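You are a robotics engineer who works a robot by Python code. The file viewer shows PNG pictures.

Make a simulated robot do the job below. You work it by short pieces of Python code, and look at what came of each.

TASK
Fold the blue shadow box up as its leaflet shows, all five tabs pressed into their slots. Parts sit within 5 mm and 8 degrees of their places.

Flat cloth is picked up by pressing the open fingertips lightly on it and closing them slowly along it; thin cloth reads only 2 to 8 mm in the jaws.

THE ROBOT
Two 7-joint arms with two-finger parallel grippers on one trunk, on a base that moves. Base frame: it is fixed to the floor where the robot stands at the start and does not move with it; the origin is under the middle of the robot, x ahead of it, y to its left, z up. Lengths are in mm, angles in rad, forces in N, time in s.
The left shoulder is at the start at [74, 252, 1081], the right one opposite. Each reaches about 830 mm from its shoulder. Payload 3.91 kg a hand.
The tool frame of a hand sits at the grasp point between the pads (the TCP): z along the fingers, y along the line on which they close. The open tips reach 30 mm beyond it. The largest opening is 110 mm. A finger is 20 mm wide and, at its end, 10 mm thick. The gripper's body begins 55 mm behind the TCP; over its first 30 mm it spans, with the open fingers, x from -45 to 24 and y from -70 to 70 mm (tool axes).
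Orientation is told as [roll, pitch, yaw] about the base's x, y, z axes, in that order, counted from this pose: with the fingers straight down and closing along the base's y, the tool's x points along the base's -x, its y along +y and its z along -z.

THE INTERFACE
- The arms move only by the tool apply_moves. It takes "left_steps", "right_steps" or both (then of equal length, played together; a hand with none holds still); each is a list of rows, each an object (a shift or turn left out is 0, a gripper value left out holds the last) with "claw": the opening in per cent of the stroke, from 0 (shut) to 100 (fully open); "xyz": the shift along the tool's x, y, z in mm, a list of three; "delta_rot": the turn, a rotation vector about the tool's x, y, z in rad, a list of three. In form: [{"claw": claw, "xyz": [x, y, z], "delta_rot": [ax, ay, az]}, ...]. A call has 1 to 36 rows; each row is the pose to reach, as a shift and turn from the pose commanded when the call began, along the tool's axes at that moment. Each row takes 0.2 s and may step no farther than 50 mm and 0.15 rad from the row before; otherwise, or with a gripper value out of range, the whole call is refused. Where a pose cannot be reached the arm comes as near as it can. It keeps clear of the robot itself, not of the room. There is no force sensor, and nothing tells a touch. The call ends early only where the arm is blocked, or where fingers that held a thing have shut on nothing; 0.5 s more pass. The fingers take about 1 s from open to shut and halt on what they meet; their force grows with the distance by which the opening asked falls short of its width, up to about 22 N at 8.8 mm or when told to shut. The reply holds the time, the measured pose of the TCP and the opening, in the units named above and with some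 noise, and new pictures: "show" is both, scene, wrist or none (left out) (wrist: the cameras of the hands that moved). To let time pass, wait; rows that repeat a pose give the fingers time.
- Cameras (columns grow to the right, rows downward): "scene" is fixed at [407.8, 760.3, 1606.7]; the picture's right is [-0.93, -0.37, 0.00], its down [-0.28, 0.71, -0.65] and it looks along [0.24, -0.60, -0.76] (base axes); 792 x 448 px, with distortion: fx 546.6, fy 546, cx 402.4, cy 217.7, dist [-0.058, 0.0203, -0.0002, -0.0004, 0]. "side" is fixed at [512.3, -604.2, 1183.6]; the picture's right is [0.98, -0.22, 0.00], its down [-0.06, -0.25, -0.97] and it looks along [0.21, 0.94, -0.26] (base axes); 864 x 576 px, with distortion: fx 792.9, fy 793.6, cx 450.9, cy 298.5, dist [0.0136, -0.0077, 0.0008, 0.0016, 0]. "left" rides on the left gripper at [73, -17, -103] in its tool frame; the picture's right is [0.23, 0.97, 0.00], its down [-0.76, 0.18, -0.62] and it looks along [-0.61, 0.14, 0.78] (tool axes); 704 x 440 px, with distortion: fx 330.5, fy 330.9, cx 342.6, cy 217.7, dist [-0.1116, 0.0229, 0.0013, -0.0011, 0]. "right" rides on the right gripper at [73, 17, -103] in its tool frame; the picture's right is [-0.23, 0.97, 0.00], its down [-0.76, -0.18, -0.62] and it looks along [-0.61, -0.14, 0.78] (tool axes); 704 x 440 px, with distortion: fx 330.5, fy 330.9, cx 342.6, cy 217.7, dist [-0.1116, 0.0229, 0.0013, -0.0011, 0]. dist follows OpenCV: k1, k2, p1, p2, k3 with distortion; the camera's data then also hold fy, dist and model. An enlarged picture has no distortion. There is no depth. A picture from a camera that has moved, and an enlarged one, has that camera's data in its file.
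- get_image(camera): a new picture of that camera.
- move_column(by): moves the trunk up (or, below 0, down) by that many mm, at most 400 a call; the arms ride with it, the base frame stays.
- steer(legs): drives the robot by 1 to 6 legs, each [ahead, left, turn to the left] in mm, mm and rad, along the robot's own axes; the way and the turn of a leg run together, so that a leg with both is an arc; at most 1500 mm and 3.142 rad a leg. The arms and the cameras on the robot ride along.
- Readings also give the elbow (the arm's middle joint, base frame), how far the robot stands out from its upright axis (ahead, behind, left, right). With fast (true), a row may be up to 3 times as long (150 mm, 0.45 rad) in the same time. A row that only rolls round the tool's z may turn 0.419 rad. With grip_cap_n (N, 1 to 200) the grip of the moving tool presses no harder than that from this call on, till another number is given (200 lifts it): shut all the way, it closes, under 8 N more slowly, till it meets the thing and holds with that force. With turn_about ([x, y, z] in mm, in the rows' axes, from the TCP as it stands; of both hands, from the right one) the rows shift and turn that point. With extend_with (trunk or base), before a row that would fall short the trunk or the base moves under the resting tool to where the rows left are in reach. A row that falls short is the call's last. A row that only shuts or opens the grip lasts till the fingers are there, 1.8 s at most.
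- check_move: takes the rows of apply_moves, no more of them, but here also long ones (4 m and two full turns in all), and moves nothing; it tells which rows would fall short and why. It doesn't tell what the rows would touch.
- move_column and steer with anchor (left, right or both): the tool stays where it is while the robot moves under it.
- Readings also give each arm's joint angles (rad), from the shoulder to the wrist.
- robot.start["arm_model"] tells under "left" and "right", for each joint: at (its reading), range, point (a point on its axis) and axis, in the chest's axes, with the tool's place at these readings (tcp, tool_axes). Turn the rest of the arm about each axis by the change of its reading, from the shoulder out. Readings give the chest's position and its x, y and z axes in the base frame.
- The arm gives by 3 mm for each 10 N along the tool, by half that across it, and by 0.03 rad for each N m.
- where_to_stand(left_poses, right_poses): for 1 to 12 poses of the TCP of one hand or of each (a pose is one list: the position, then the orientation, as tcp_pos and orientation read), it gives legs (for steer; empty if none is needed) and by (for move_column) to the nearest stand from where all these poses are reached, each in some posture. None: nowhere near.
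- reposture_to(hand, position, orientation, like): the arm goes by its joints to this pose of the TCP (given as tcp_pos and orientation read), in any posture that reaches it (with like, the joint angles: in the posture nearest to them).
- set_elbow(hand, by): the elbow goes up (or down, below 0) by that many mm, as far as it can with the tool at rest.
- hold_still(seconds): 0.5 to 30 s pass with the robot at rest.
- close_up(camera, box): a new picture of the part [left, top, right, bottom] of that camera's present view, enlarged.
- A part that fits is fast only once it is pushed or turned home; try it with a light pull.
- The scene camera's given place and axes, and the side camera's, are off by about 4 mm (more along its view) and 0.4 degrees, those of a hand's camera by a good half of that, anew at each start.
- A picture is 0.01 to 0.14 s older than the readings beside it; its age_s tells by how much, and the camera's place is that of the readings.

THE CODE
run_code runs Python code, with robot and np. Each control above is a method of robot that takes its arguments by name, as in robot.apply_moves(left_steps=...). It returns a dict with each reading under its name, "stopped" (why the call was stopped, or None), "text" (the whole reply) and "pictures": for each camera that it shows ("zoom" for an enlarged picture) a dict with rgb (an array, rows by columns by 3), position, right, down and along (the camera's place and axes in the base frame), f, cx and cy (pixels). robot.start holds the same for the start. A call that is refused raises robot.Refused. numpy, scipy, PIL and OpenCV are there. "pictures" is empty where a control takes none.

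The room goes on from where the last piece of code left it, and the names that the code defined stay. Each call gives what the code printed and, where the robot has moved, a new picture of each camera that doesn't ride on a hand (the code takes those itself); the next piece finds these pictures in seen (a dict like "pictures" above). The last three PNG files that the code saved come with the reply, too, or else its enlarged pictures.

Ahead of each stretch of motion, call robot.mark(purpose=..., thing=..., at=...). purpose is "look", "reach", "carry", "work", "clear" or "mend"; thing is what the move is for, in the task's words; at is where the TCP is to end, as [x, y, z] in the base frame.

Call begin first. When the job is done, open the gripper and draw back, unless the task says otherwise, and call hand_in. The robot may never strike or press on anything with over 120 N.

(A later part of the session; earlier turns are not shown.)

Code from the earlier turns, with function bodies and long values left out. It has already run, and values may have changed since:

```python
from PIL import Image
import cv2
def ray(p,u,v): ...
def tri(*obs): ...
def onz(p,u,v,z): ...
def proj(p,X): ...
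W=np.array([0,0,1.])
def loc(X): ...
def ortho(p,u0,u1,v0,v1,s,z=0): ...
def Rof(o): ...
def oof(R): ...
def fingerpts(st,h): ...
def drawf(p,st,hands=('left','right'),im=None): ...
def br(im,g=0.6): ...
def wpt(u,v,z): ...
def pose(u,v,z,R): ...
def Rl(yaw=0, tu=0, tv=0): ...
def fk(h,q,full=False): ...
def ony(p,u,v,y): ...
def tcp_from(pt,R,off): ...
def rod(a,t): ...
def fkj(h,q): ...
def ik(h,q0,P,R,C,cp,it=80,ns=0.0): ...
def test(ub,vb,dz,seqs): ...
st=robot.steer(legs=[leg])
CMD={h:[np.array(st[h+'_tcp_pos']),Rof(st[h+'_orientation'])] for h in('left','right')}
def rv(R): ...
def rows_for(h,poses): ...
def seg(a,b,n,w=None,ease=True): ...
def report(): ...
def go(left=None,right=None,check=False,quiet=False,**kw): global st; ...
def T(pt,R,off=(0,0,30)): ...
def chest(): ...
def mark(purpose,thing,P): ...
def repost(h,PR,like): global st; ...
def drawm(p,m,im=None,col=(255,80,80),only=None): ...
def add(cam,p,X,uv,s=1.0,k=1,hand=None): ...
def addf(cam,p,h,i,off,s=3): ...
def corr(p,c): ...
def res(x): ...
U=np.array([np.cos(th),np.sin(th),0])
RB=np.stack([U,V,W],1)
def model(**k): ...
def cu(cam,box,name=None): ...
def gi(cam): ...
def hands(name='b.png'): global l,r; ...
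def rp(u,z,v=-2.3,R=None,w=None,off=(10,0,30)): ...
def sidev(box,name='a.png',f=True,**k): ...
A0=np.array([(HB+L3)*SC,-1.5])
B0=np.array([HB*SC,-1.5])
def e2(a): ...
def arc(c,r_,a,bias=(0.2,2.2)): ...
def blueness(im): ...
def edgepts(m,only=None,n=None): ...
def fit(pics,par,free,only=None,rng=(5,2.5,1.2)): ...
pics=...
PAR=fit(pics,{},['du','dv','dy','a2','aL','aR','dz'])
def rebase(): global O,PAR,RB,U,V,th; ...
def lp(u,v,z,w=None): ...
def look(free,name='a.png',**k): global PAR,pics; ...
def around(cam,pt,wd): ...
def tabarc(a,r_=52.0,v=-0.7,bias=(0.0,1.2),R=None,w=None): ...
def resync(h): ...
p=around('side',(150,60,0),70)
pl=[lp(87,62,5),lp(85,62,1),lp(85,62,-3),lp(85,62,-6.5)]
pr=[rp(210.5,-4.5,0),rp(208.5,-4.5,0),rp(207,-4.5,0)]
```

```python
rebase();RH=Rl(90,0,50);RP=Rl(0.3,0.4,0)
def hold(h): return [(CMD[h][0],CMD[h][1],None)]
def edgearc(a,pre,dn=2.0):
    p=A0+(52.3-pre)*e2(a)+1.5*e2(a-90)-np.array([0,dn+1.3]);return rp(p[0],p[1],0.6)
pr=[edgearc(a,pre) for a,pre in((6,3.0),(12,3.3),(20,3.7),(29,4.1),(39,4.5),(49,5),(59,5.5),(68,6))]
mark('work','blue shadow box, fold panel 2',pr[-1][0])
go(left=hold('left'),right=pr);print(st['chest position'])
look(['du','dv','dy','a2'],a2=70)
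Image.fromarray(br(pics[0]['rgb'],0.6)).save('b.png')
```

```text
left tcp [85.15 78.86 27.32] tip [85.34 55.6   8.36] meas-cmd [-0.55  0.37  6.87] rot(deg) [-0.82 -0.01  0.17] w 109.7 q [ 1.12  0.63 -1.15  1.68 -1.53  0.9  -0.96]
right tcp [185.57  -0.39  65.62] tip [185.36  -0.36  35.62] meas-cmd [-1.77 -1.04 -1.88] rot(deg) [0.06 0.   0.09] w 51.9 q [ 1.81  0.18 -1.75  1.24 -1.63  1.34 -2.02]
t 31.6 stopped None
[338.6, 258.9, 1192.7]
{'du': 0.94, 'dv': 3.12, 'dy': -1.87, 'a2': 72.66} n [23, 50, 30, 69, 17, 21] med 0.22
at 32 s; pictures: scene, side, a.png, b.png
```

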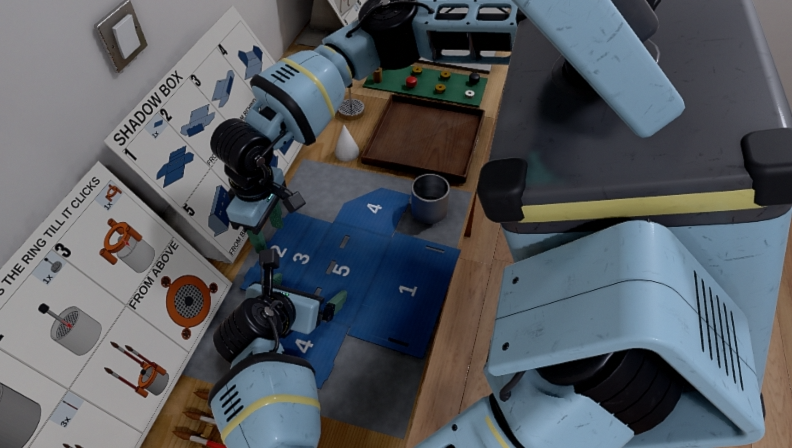

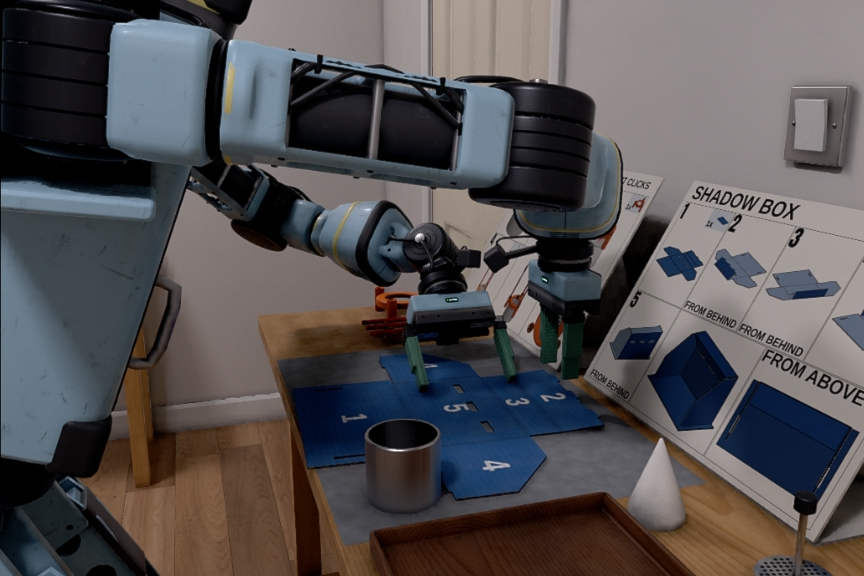

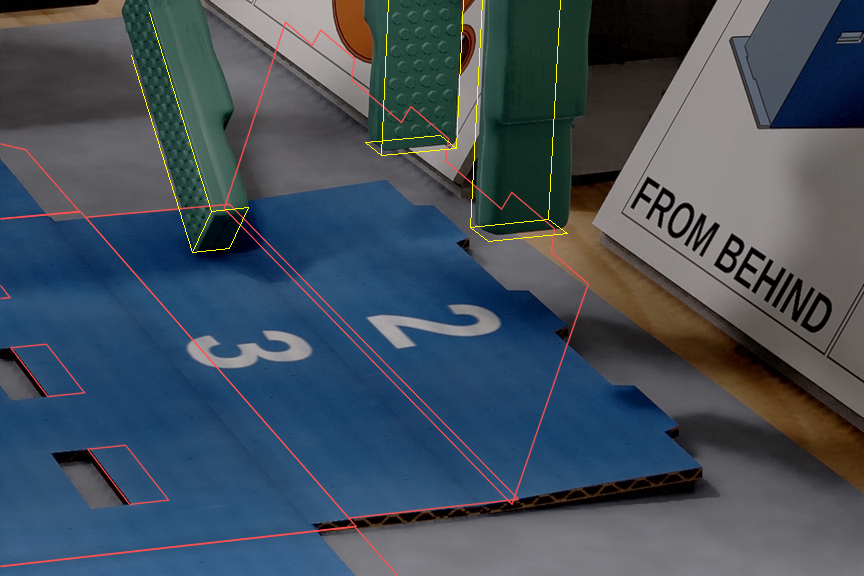

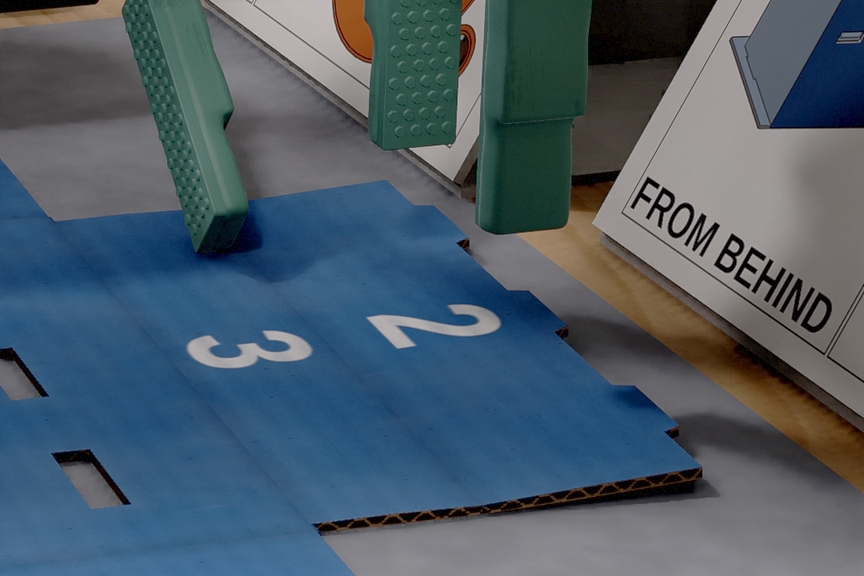

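```python
print(st['text'])
PAR.update(du=-10,dv=5,dy=-2.5,a2=3)
PAR=fit(pics,PAR,['du','dv','dy'],rng=(12,7,4));PAR=fit(pics,PAR,['du','dv','dy','a2','a3'])
Image.fromarray(drawm(pics[3],model(**PAR))).save('a.png')
rebase();RH=Rl(90,0,50);report()
p=around('side',(150,60,0),70);Image.fromarray(br(p['rgb'],0.6)).save('b.png')
p=around('side',(60,120,20),170);Image.fromarray(br(p['rgb'],0.6)).save('c.png')
```

```text
t: 31.6
left_tcp_pos: [745.5, 361.2, 830.2]
left_orientation: [0.0, 0.887, 1.65]
left_grip_width: 109.7
left_joint angles: [1.119, 0.627, -1.145, 1.677, -1.532, 0.895, -0.963]
left_elbow: [505.7, 708.4, 986.2]
right_tcp_pos: [851.3, 289.3, 868.5]
right_orientation: [0.001, 0.007, 0.078]
right_grip_width: 51.9
right_joint angles: [1.806, 0.185, -1.749, 1.239, -1.63, 1.337, -2.019]
right_elbow: [720.1, 22.3, 1133.1]
left joints allow a turn about the tool's z of: [1.92, -4.014]
right joints allow a turn about the tool's z of: [5.061, -0.873]
trunk travel left (down, up): [-444.0, 71.0]
robot x, y, heading: [305.2, 255.3, 0.126]
stands out: [596.0, 280.0, 502.0, 356.0]
chest position: [338.6, 258.9, 1192.7]
chest axes: [[0.9227, 0.1174, -0.3671], [-0.1262, 0.992, 0.0], [0.3642, 0.0463, 0.9302]]
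{'du': -7.84, 'dv': 3.36, 'dy': -1.85} n [83, 141, 68, 148, 44, 51] med 0.2
{'du': -7.84, 'dv': 3.41, 'dy': -1.85, 'a2': 5.15, 'a3': -1.06} n [78, 141, 68, 150, 34, 51] med 0.18
left tcp [90.53 78.41 27.32] tip [91.47 55.17  8.36] meas-cmd [-0.56  0.35  6.87] rot(deg) [-0.82 -0.03  0.17] w 109.7 q [ 1.12  0.63 -1.15  1.68 -1.53  0.9  -0.96]
right tcp [193.46   2.45  65.62] tip [193.25   2.47  35.62] meas-cmd [-1.73 -1.09 -1.88] rot(deg) [0.06 0.   0.09] w 51.9 q [ 1.81  0.18 -1.75  1.24 -1.63  1.34 -2.02]
t 31.6 stopped None
at 32 s; pictures: a.png, b.png, c.png
```

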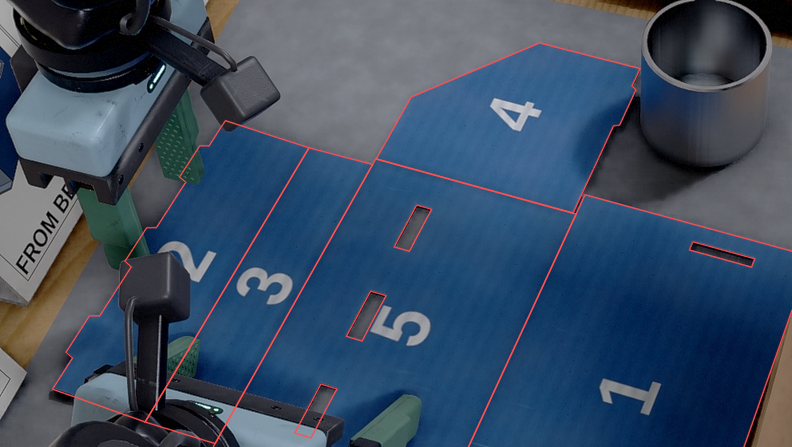

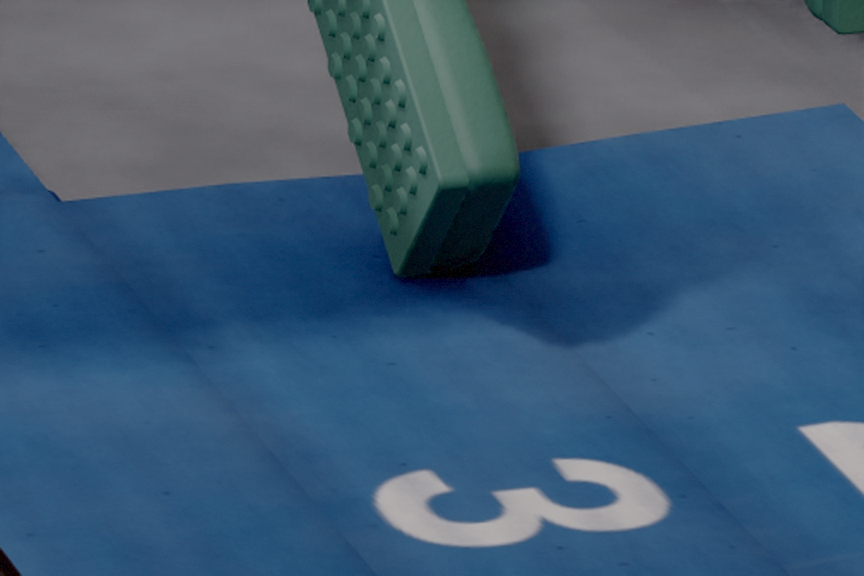

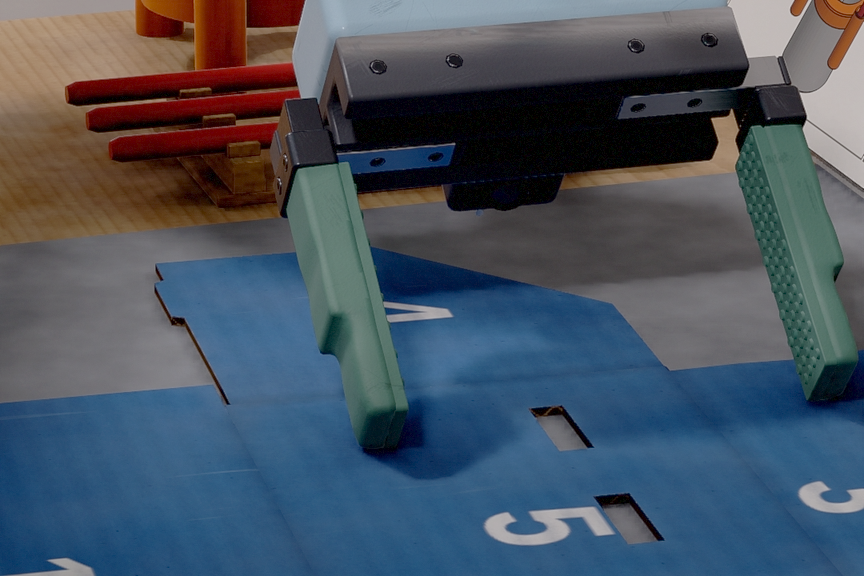

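```python
RP=Rl(0.0,0.4,0)
pl=[(CMD['left'][0]+W*6,CMD['left'][1],None),(CMD['left'][0]+W*11-U*1,CMD['left'][1],None)]
pr=[rp(199,30,0.5),rp(212,16,0.5)]
mark('mend','blue shadow box, hold on panel 3',pl[-1][0])
go(left=pl,right=pr);print(st['chest position'],st['chest axes'])
look(['du','dv','dy','a2','a3'])
```

```text
left tcp [89.8  77.53 30.62] tip [90.57 54.58 11.32] meas-cmd [-0.3  -0.52 -0.83] rot(deg) [ 0.03  0.22 -0.03] w 109.7 q [ 1.13  0.63 -1.15  1.7  -1.55  0.91 -0.93]
right tcp [223.46  -0.81  45.12] tip [223.25  -0.84  15.12] meas-cmd [ 1.25 -1.31 -0.81] rot(deg) [-0.06  0.    0.07] w 51.9 q [ 1.77  0.13 -1.75  1.05 -1.62  1.31 -2.11]
t 32.6 stopped None
[339.3, 258.9, 1192.7] [[0.9225, 0.1173, -0.3678], [-0.1261, 0.992, 0.0001], [0.3649, 0.0464, 0.9299]]
{'du': 0.02, 'dv': -0.05, 'dy': -0.01, 'a2': 4.67, 'a3': -0.75} n [80, 139, 69, 156, 43, 48] med 0.17
at 33 s; pictures: scene, side, a.png
```

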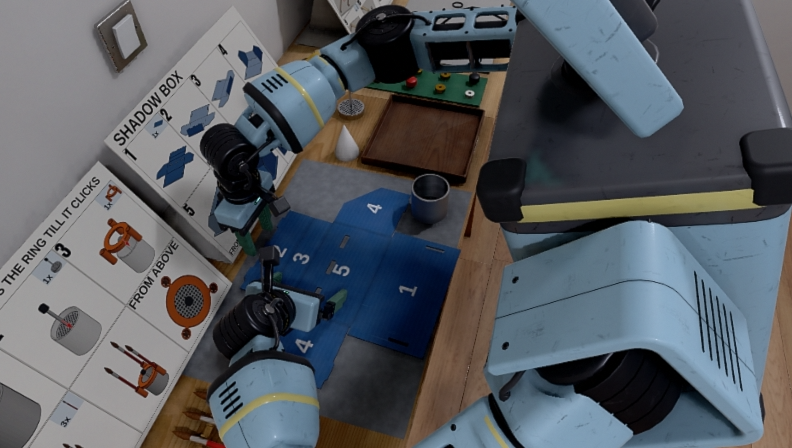

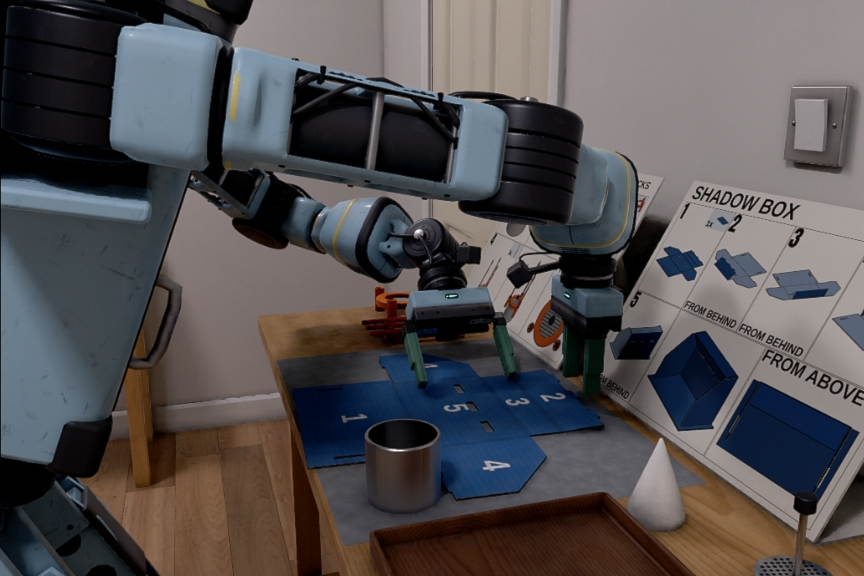

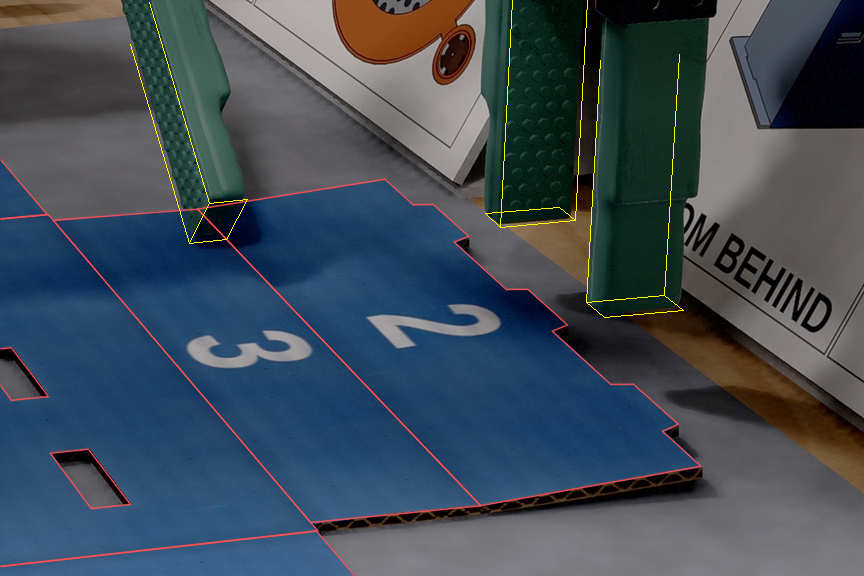

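```python
PAR['a3']=0;PAR['a2']=4
pl=[lp(78,56,6),lp(55,42,6),lp(45,35,3),lp(45,35,-1),lp(45,35,-5)]
pr=[rp(217,18,2),rp(222,18,6),rp(224,17,10)]
mark('mend','blue shadow box, hold on panel 5',pl[-1][0])
go(left=pl,right=pr);print(st['left_joint angles'],st['chest position'],st['chest axes'][0])
q=proj(gi('side'),wpt(50,35,5));bx=[q[0]-72,q[1]-48,q[0]+72,q[1]+48]
ims=[cu('side',bx)];lims=[cu('left',[130,60,530,310])]
st=robot.hold_still(seconds=2.5);report();print(st['left_joint angles'],st['chest position'],st['chest axes'][0])
ims.append(cu('side',bx));lims.append(cu('left',[130,60,530,310]))
Image.fromarray(br(np.vstack([p['rgb'][130:430] for p in ims]))).save('a.png')
Image.fromarray(br(np.vstack([p['rgb'] for p in lims]))).save('b.png')
```

```text
left tcp [45.85 51.32 27.32] tip [45.91 28.2   8.2 ] meas-cmd [ 0.85 -0.23  5.37] rot(deg) [-0.42 -0.04  0.12] w 109.7 q [ 1.08  0.64 -1.19  1.82 -1.65  0.86 -0.84]
right tcp [233.47   9.51  46.22] tip [233.26   9.48  16.22] meas-cmd [-0.74 -0.49 -0.71] rot(deg) [-0.06  0.    0.07] w 51.9 q [ 1.76  0.07 -1.74  0.94 -1.61  1.32 -2.16]
t 33.9 stopped None
[1.084, 0.639, -1.192, 1.82, -1.646, 0.86, -0.841] [338.5, 259.0, 1192.9] [0.9229, 0.1174, -0.3667]
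left tcp [45.94 51.22 27.22] tip [45.9  28.02  8.19] meas-cmd [ 0.94 -0.34  5.27] rot(deg) [-0.65  0.04 -0.08] w 109.7 q [ 1.08  0.64 -1.19  1.82 -1.64  0.86 -0.84]
right tcp [233.56   9.4   45.92] tip [233.35   9.37  15.92] meas-cmd [-0.65 -0.6  -1.01] rot(deg) [-0.06  0.    0.07] w 51.9 q [ 1.76  0.07 -1.74  0.94 -1.61  1.32 -2.16]
t 36.4 stopped None
[1.084, 0.639, -1.192, 1.82, -1.644, 0.859, -0.845] [338.8, 258.9, 1192.7] [0.9227, 0.1173, -0.3673]
at 36 s; pictures: scene, side, a.png, b.png
```

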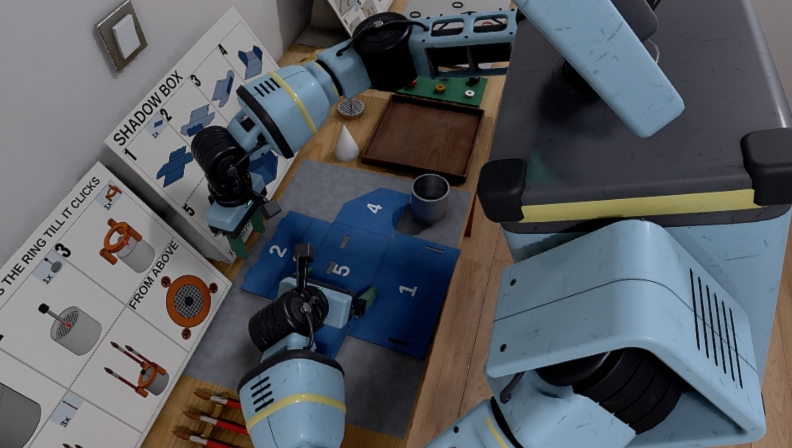

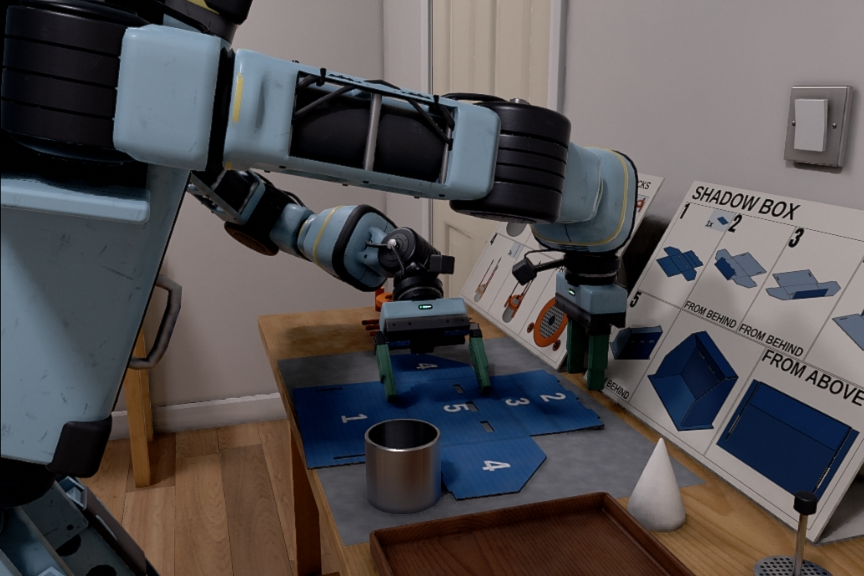

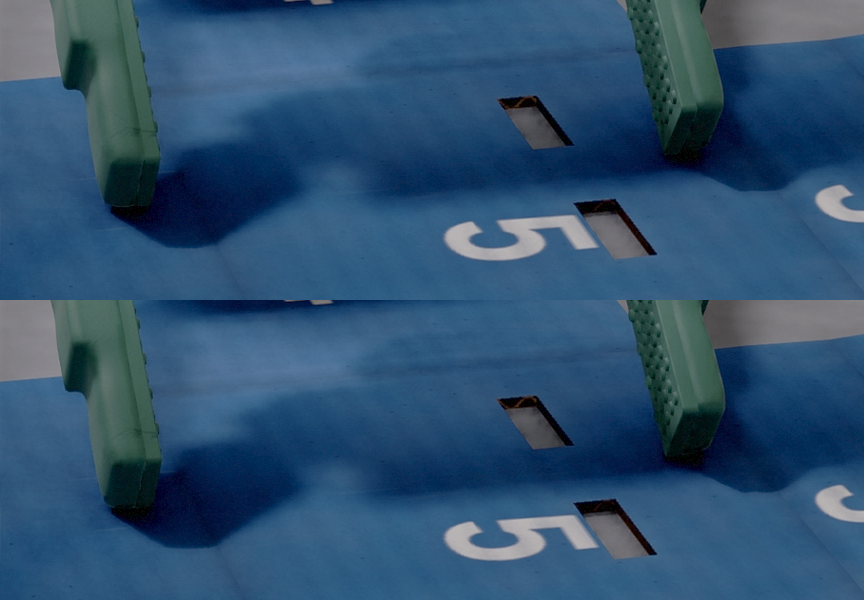

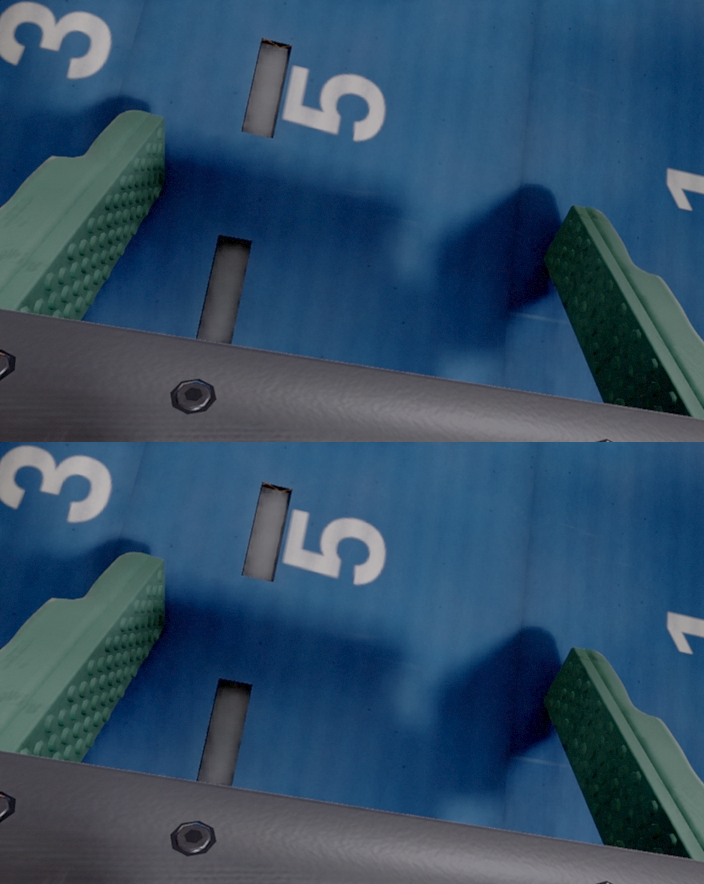

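```python
Rd=rod(W,np.radians(3.2))@RH
pl=seg(CMD['left'],T((54,33,-5),Rd,(-10,0,30)),4)
mark('mend','blue shadow box, back to its place',pl[-1][0])
go(left=pl);print(st['left_joint angles'],st['chest position'],st['chest axes'][0])
PAR.update(du=6,dv=-2,dy=1.6)
pics=[cu('side',[470,335,635,445]),cu('side',[290,345,470,465]),cu('side',[420,400,585,510]),cu('scene',[225,175,455,305])]
PAR=fit(pics,PAR,['du','dv','dy'],rng=(12,7,4,2));Image.fromarray(drawm(pics[3],model(**PAR))).save('a.png')
```

```text
left tcp [54.18 49.49 27.12] tip [55.39 26.36  8.05] meas-cmd [ 1.11 -0.03  5.17] rot(deg) [-0.54  0.01 -0.19] w 109.7 q [ 1.08  0.63 -1.19  1.81 -1.69  0.83 -0.78]
right tcp [233.56   9.4   46.02] tip [233.35   9.37  16.02] meas-cmd [-0.65 -0.6  -0.91] rot(deg) [-0.06  0.    0.07] w 51.9 q [ 1.76  0.07 -1.74  0.94 -1.61  1.32 -2.16]
t 37.5 stopped None
[1.082, 0.628, -1.189, 1.815, -1.689, 0.834, -0.778] [338.7, 258.9, 1192.7] [0.9227, 0.1174, -0.3672]
{'du': -0.05, 'dv': -0.09, 'dy': 0.0} n [80, 122, 68, 177] med 0.15
at 38 s; pictures: scene, side, a.png
```

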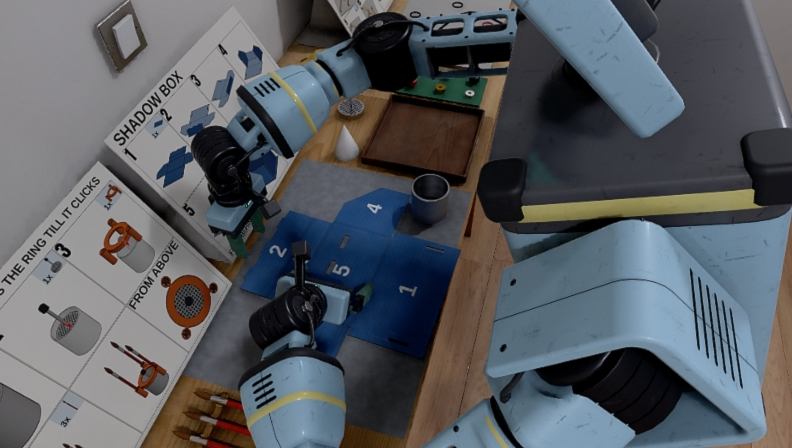

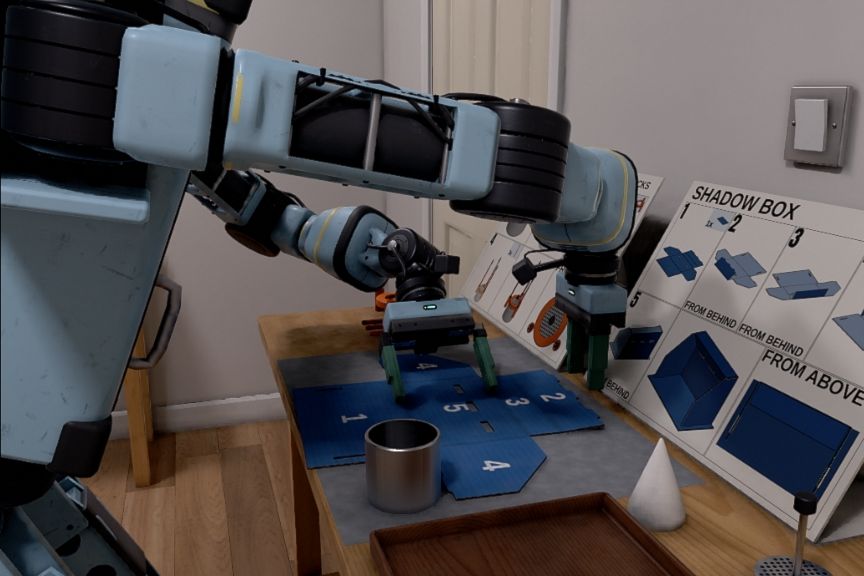

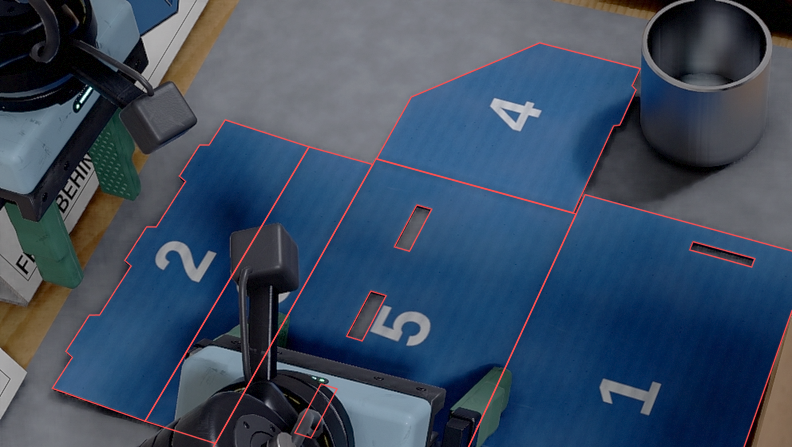

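```python
go(left=[(CMD['left'][0]-W*d,CMD['left'][1],None) for d in(0,5,10,20,40)],check=True)
go(right=[rp(224,z,10) for z in(0,-5,-10,-20,-40)],check=True)
Cn,cpn=chest();q=np.array(st['left_joint angles']);P,Rr,pp,J=fkj('left',q)
print('fk',loc(Cn@P+cpn),np.degrees(RB.T@rv(Cn@Rr@CMD['left'][1].T)));print([loc(Cn@a+cpn).round() for a in pp])
print('vertical lever per joint',(Cn@J[:3]*300)[2]);print('axes in blank frame',(RB.T@Cn@J[3:]).T)
q=np.array(st['right_joint angles']);P,Rr,pp,J=fkj('right',q)
print('right levers',RB.T@(Cn@J[:3]*300))
p=around('side',(50,150,40),200);Image.fromarray(br(p['rgb'],0.5)).save('a.png')
p=around('scene',(50,200,60),300);Image.fromarray(br(p['rgb'],0.5)).save('b.png')
print(st['text'])
```

```text
every row is in reach
every row is in reach
fk [54.91 47.43 26.83] [-0.65  0.08 -0.06]
[array([-317.,  175.,  382.]), array([-323.,  245.,  382.]), array([-276.,  308.,  321.]), array([-145.,  434.,  172.]), array([-71., 366., 151.]), array([ 47., 194., 147.]), array([ 49., 152., 112.])]
vertical lever per joint [ 359.64 -174.73  331.81  277.08   76.59 -104.35    0.  ]
axes in blank frame [[ 0.09 -1.    0.  ]
 [ 0.76  0.07  0.65]
 [-0.47 -0.63  0.62]
 [-0.54 -0.35 -0.77]
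 [-0.57  0.82  0.02]
 [ 0.69  0.48 -0.54]
 [-0.04  0.77  0.63]]
right levers [[ 334.73  266.69   43.44 -271.62 -152.92 -105.6     0.  ]
 [  29.41 -566.98  234.4   230.18  102.34 -157.83   -0.03]
 [ 534.83  -41.03  251.88    7.12    1.14    0.92    0.  ]]
t: 37.5
left_tcp_pos: [710.3, 330.9, 830.0]
left_orientation: [0.001, 0.882, 1.663]
left_grip_width: 109.7
left_joint angles: [1.082, 0.628, -1.189, 1.815, -1.689, 0.834, -0.778]
left_elbow: [498.9, 707.9, 979.0]
right_tcp_pos: [891.1, 297.8, 848.9]
right_orientation: [-0.001, 0.007, 0.04]
right_grip_width: 51.9
right_joint angles: [1.759, 0.068, -1.738, 0.941, -1.613, 1.321, -2.162]
right_elbow: [713.3, 60.1, 1117.7]
left joints allow a turn about the tool's z of: [2.094, -3.84]
trunk travel left (down, up): [-444.0, 71.0]
robot x, y, heading: [305.2, 255.3, 0.126]
stands out: [638.0, 280.0, 499.0, 319.0]
chest position: [338.7, 258.9, 1192.7]
chest axes: [[0.9227, 0.1174, -0.3672], [-0.1262, 0.992, 0.0], [0.3643, 0.0463, 0.9301]]
at 38 s; pictures: scene, side, a.png, b.png
```

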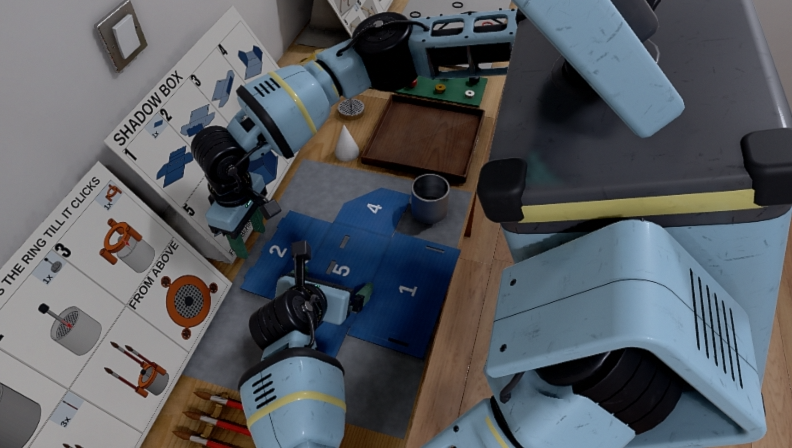

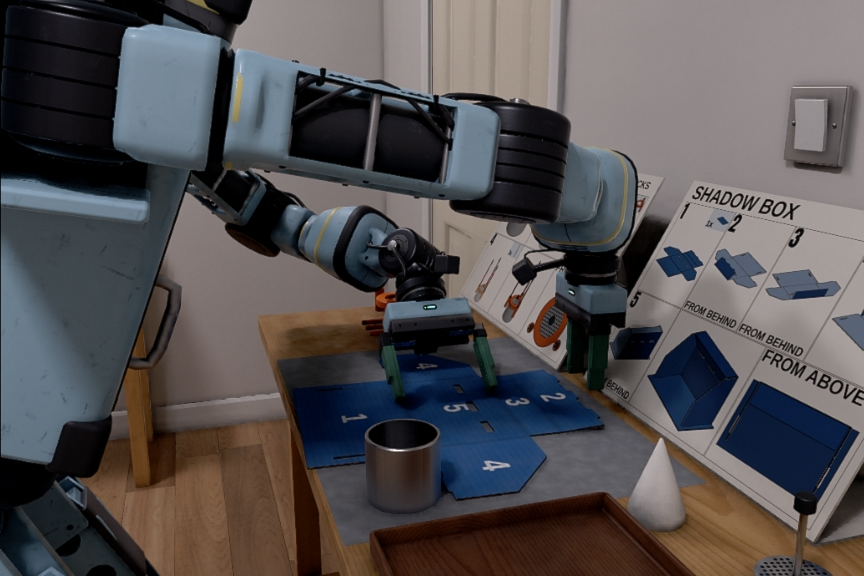

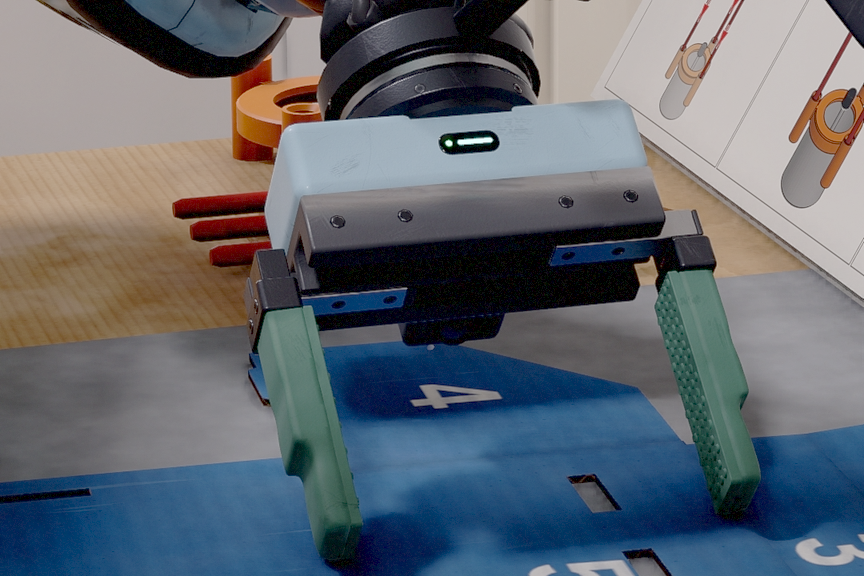

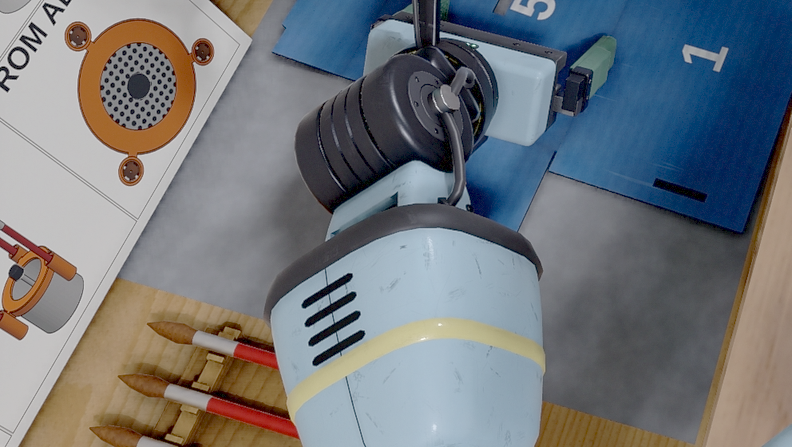

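```python
PAR.update(du=0,dv=0,dy=0)
RP=Rl(0,0.4,0);RP2=Rl(3,0.4,0)
pl=[(*T((52,34,1),Rd,(-10,0,30)),None),(*T((47,36,4),Rd,(-10,0,30)),None),(*T((43,37,4),Rd,(-10,0,30)),None)]
pr=[rp(217,9,9),rp(213,1,9),rp(212.3,-1.6,9.5),rp(212,-1.6,14,R=Rl(0.6,0.4,0)),rp(211.6,-1.6,21,R=Rl(1.8,0.4,0)),rp(211,-1.6,28,R=RP2)]
mark('mend','blue shadow box, back to its place',pr[-1][0])
go(left=pl,right=pr)
def look(free,name='a.png',rng=(5,2.5,1.2),**k):
    global PAR,pics
    PAR.update(k)
    pics=[cu('side',[460,325,640,445]),cu('side',[290,345,470,465]),cu('side',[420,400,585,510]),cu('scene',[225,175,455,305]),cu('right',[100,0,600,312]),cu('left',[0,0,400,250])]
    PAR=fit(pics,PAR,free,rng=rng)
    Image.fromarray(drawf(pics[0],st,im=drawm(pics[0],model(**PAR)))).save(name)
look(['du','dv','dy'],rng=(10,6,3,1.2),du=0,dv=3,dy=3)
Image.fromarray(drawm(pics[3],model(**PAR))).save('b.png')
```

```text
left tcp [42.   52.67 30.82] tip [43.17 29.73 11.52] meas-cmd [-0.08 -0.86 -0.13] rot(deg) [ 0.02  0.26 -0.05] w 109.7 q [ 1.08  0.66 -1.19  1.87 -1.72  0.84 -0.73]
right tcp [220.99  28.4   28.02] tip [220.76  28.3   -1.98] meas-cmd [-0.21 -0.12 -0.31] rot(deg) [-0.2   0.05  0.22] w 51.9 q [ 1.73  0.03 -1.75  0.93 -1.63  1.3  -2.18]
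t 39.2 stopped None
{'du': -0.83, 'dv': 3.78, 'dy': 2.66} n [78, 114, 66, 170, 25, 32] med 0.16
at 39 s; pictures: scene, side, a.png, b.png
```

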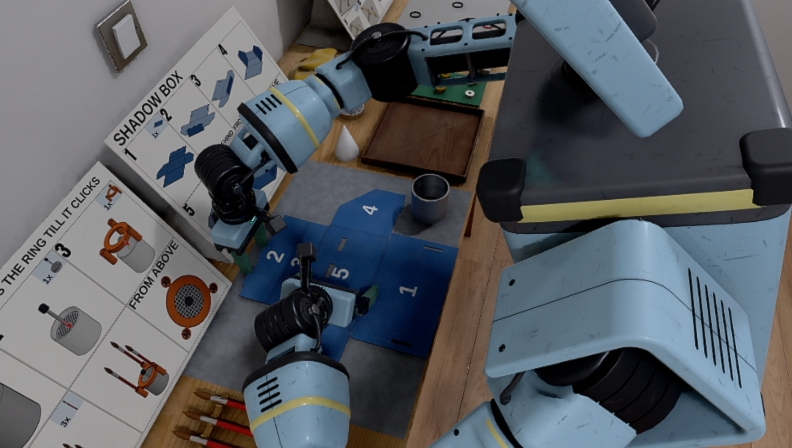

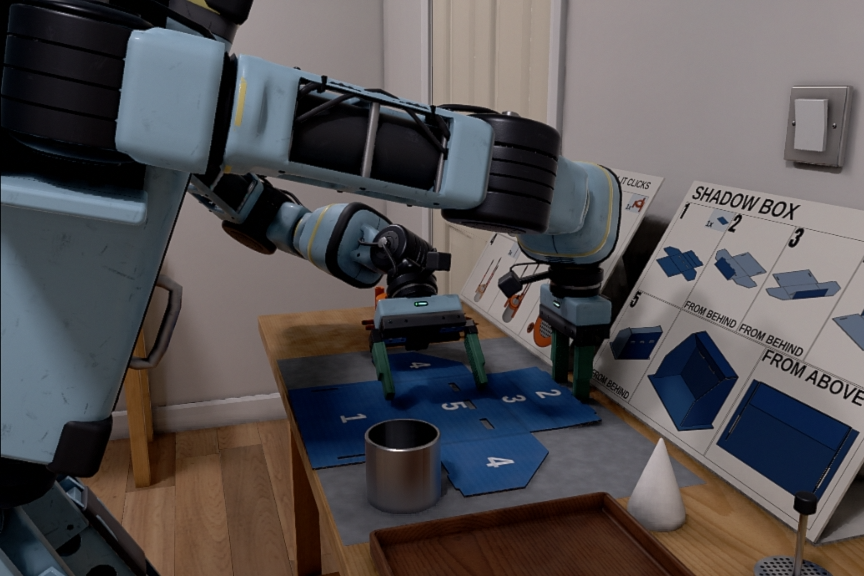

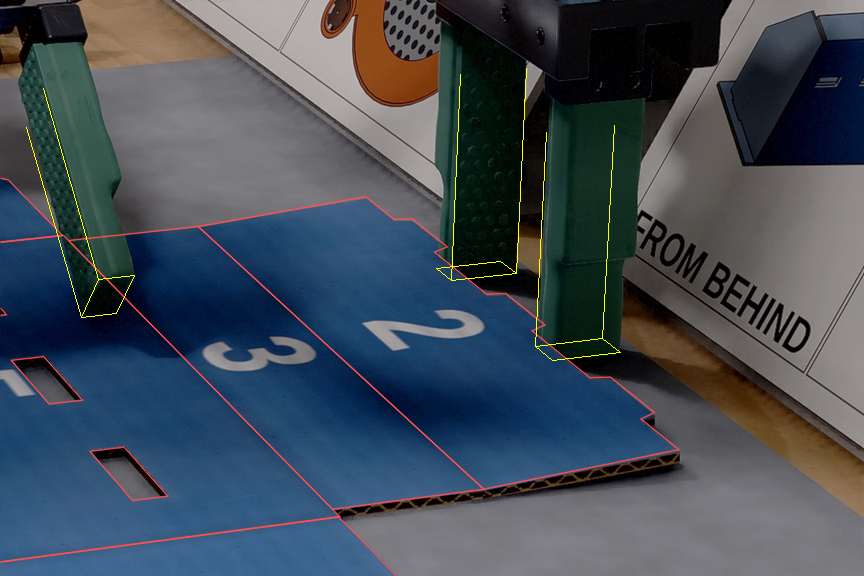

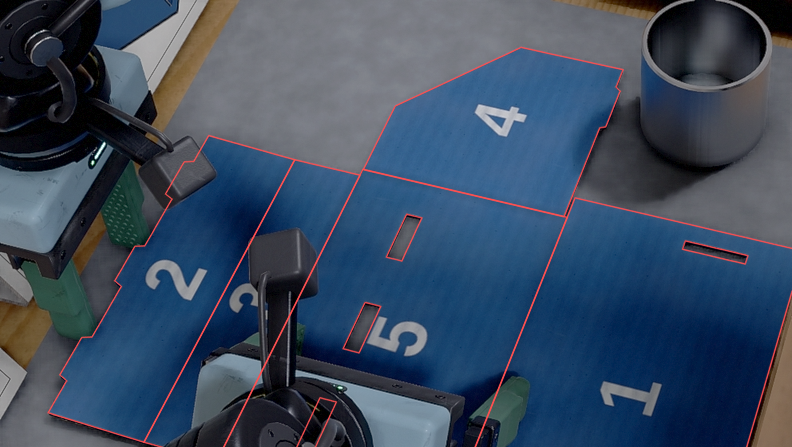

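```python
rebase();RH=Rl(90,0,50);RP=Rl(0,0.4,0);report()
pl=[lp(43,32,-1),lp(43,32,-6),lp(43,32,-11)]
pr=[rp(211.5,-1.8,12),rp(211.3,-1.8,10),rp(211,-1.8,9)]
def chord(phi,r_,lean,dn=4.5,v=9): p=B0+r_*e2(phi)-np.array([0,dn]);return rp(p[0],p[1],v,R=Rl(0,lean,0))
pr+=[chord(2.8,89.7,1),chord(5,88.9,5),chord(9,88.5,10),chord(15,88,12),chord(21,87.3,12),chord(26,86.6,12)]
mark('work','blue shadow box, fold panel 2',pr[-1][0])
go(left=pl,right=pr);print(st['chest position'],st['chest axes'][0])
look(['du','dv','dy','a2','a3'],rng=(10,6,3,1.2),a2=20,a3=14)
Image.fromarray(br(pics[0]['rgb'],0.6)).save('b.png')
```

```text
left tcp [45.05 46.84 30.82] tip [45.16 23.87 11.52] meas-cmd [-0.12 -0.85 -0.13] rot(deg) [ 0.04  0.26 -0.05] w 109.7 q [ 1.08  0.66 -1.19  1.87 -1.72  0.84 -0.73]
right tcp [222.73  14.3   28.02] tip [222.49  14.21  -1.98] meas-cmd [-0.21 -0.11 -0.31] rot(deg) [-0.19  0.06  0.22] w 51.9 q [ 1.73  0.03 -1.75  0.93 -1.63  1.3  -2.18]
t 39.2 stopped None
left tcp [44.48 47.19 26.32] tip [44.43 23.73  7.62] meas-cmd [ 1.48 -1.36 10.37] rot(deg) [-1.45  0.   -0.12] w 109.7 q [ 1.06  0.66 -1.19  1.86 -1.69  0.82 -0.79]
right tcp [216.2    6.02  58.72] tip [210.3    6.06  29.3 ] meas-cmd [ 3.4  -2.98 -0.51] rot(deg) [-0.   -0.66 -0.36] w 52.3 q [ 1.75 -0.01 -1.68  0.77 -1.49  1.49 -2.31]
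t 41.4 stopped None
[339.0, 258.9, 1192.8] [0.9226, 0.1173, -0.3674]
{'du': -1.43, 'dv': 0.24, 'dy': -0.54, 'a2': 18.68, 'a3': 13.55} n [70, 110, 64, 163, 38, 34] med 0.15
at 41 s; pictures: scene, side, a.png, b.png
```

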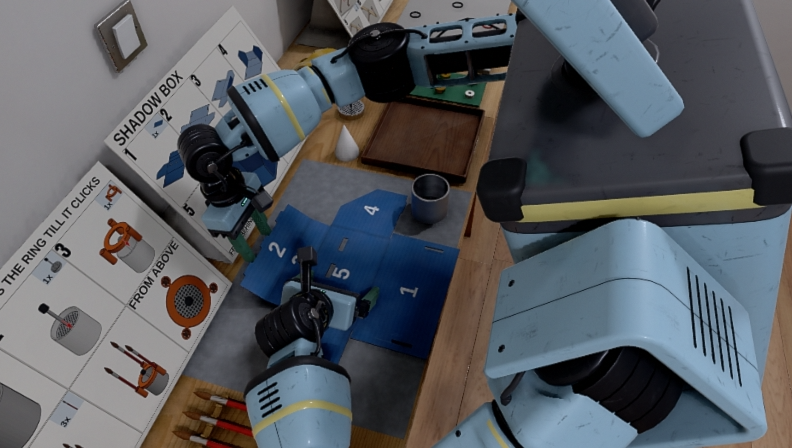

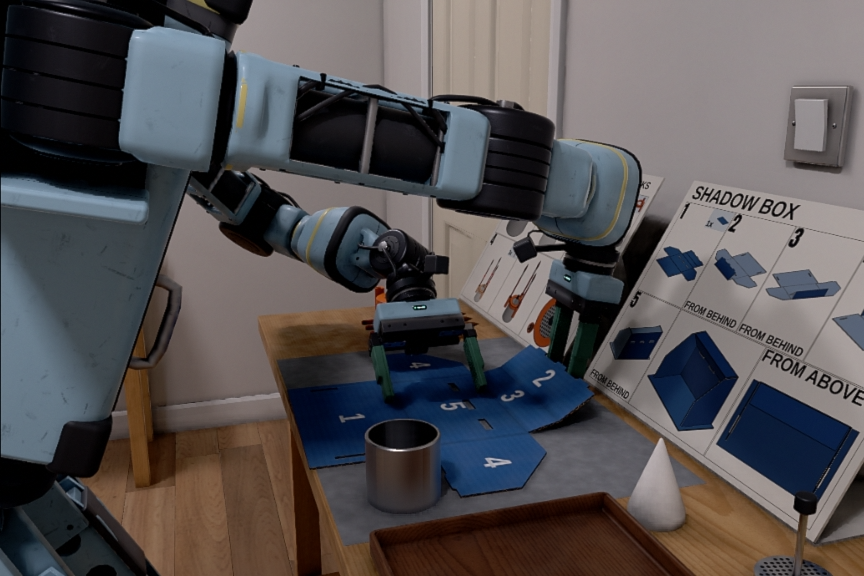

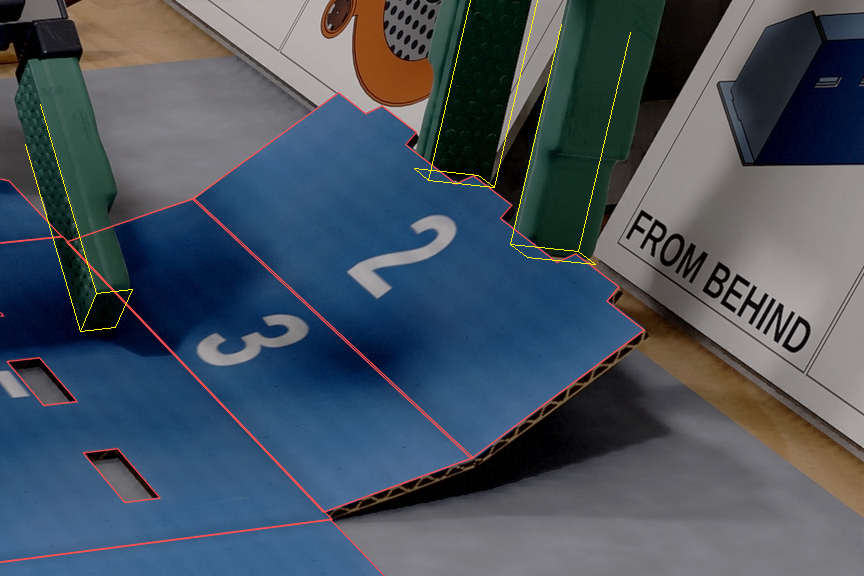

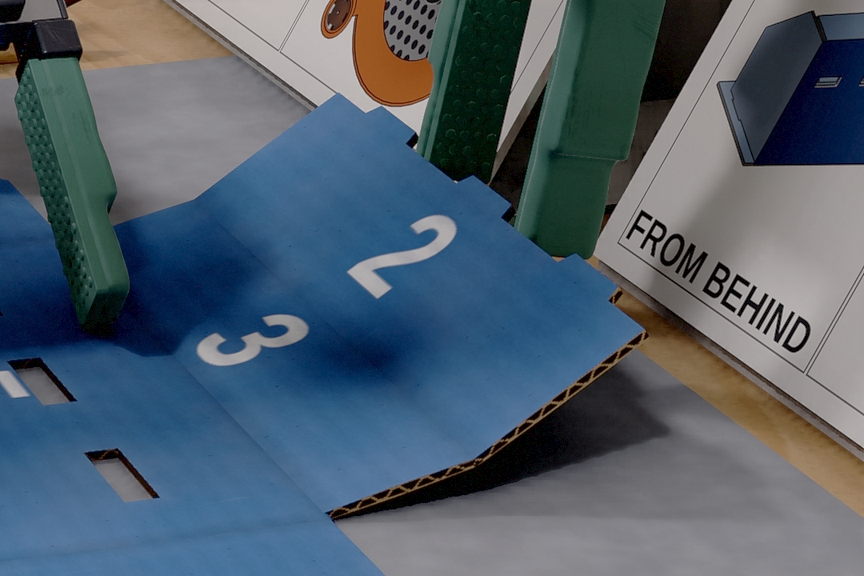

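```python
rebase();RH=Rl(90,0,50)
def rl(u,z,lean,v=7,w=None): return rp(u,z,v,R=Rl(0,lean,0),w=w)
pr=[chord(32,87,16,3.5,v=9),chord(39,86,20,4,v=8),rl(180,42,21),rl(175,36,20),rl(171,31,18)]
go(right=pr,check=True)
mark('work','blue shadow box, fold panel 2',pr[-1][0])
go(left=hold('left'),right=pr)
look(['du','dv','dy','a2','a3'],rng=(10,6,3,1.2),a2=30,a3=26)
Image.fromarray(br(pics[0]['rgb'],0.6)).save('b.png')
```

```text
every row is in reach
left tcp [45.48 47.47 26.32] tip [45.67 24.01  7.62] meas-cmd [ 1.5  -1.25 10.37] rot(deg) [-1.45  0.02 -0.04] w 109.7 q [ 1.06  0.66 -1.19  1.85 -1.69  0.82 -0.79]
right tcp [194.07   4.79  59.82] tip [184.92   4.91  31.25] meas-cmd [ 4.29 -2.21  3.38] rot(deg) [ 0.11 -0.24 -0.37] w 52.3 q [ 1.73  0.01 -1.66  0.81 -1.43  1.56 -2.29]
t 43.0 stopped None
{'du': -2.09, 'dv': 0.49, 'dy': -0.4, 'a2': 33.37, 'a3': 24.16} n [74, 113, 60, 162, 59, 32] med 0.15
at 43 s; pictures: scene, side, a.png, b.png
```

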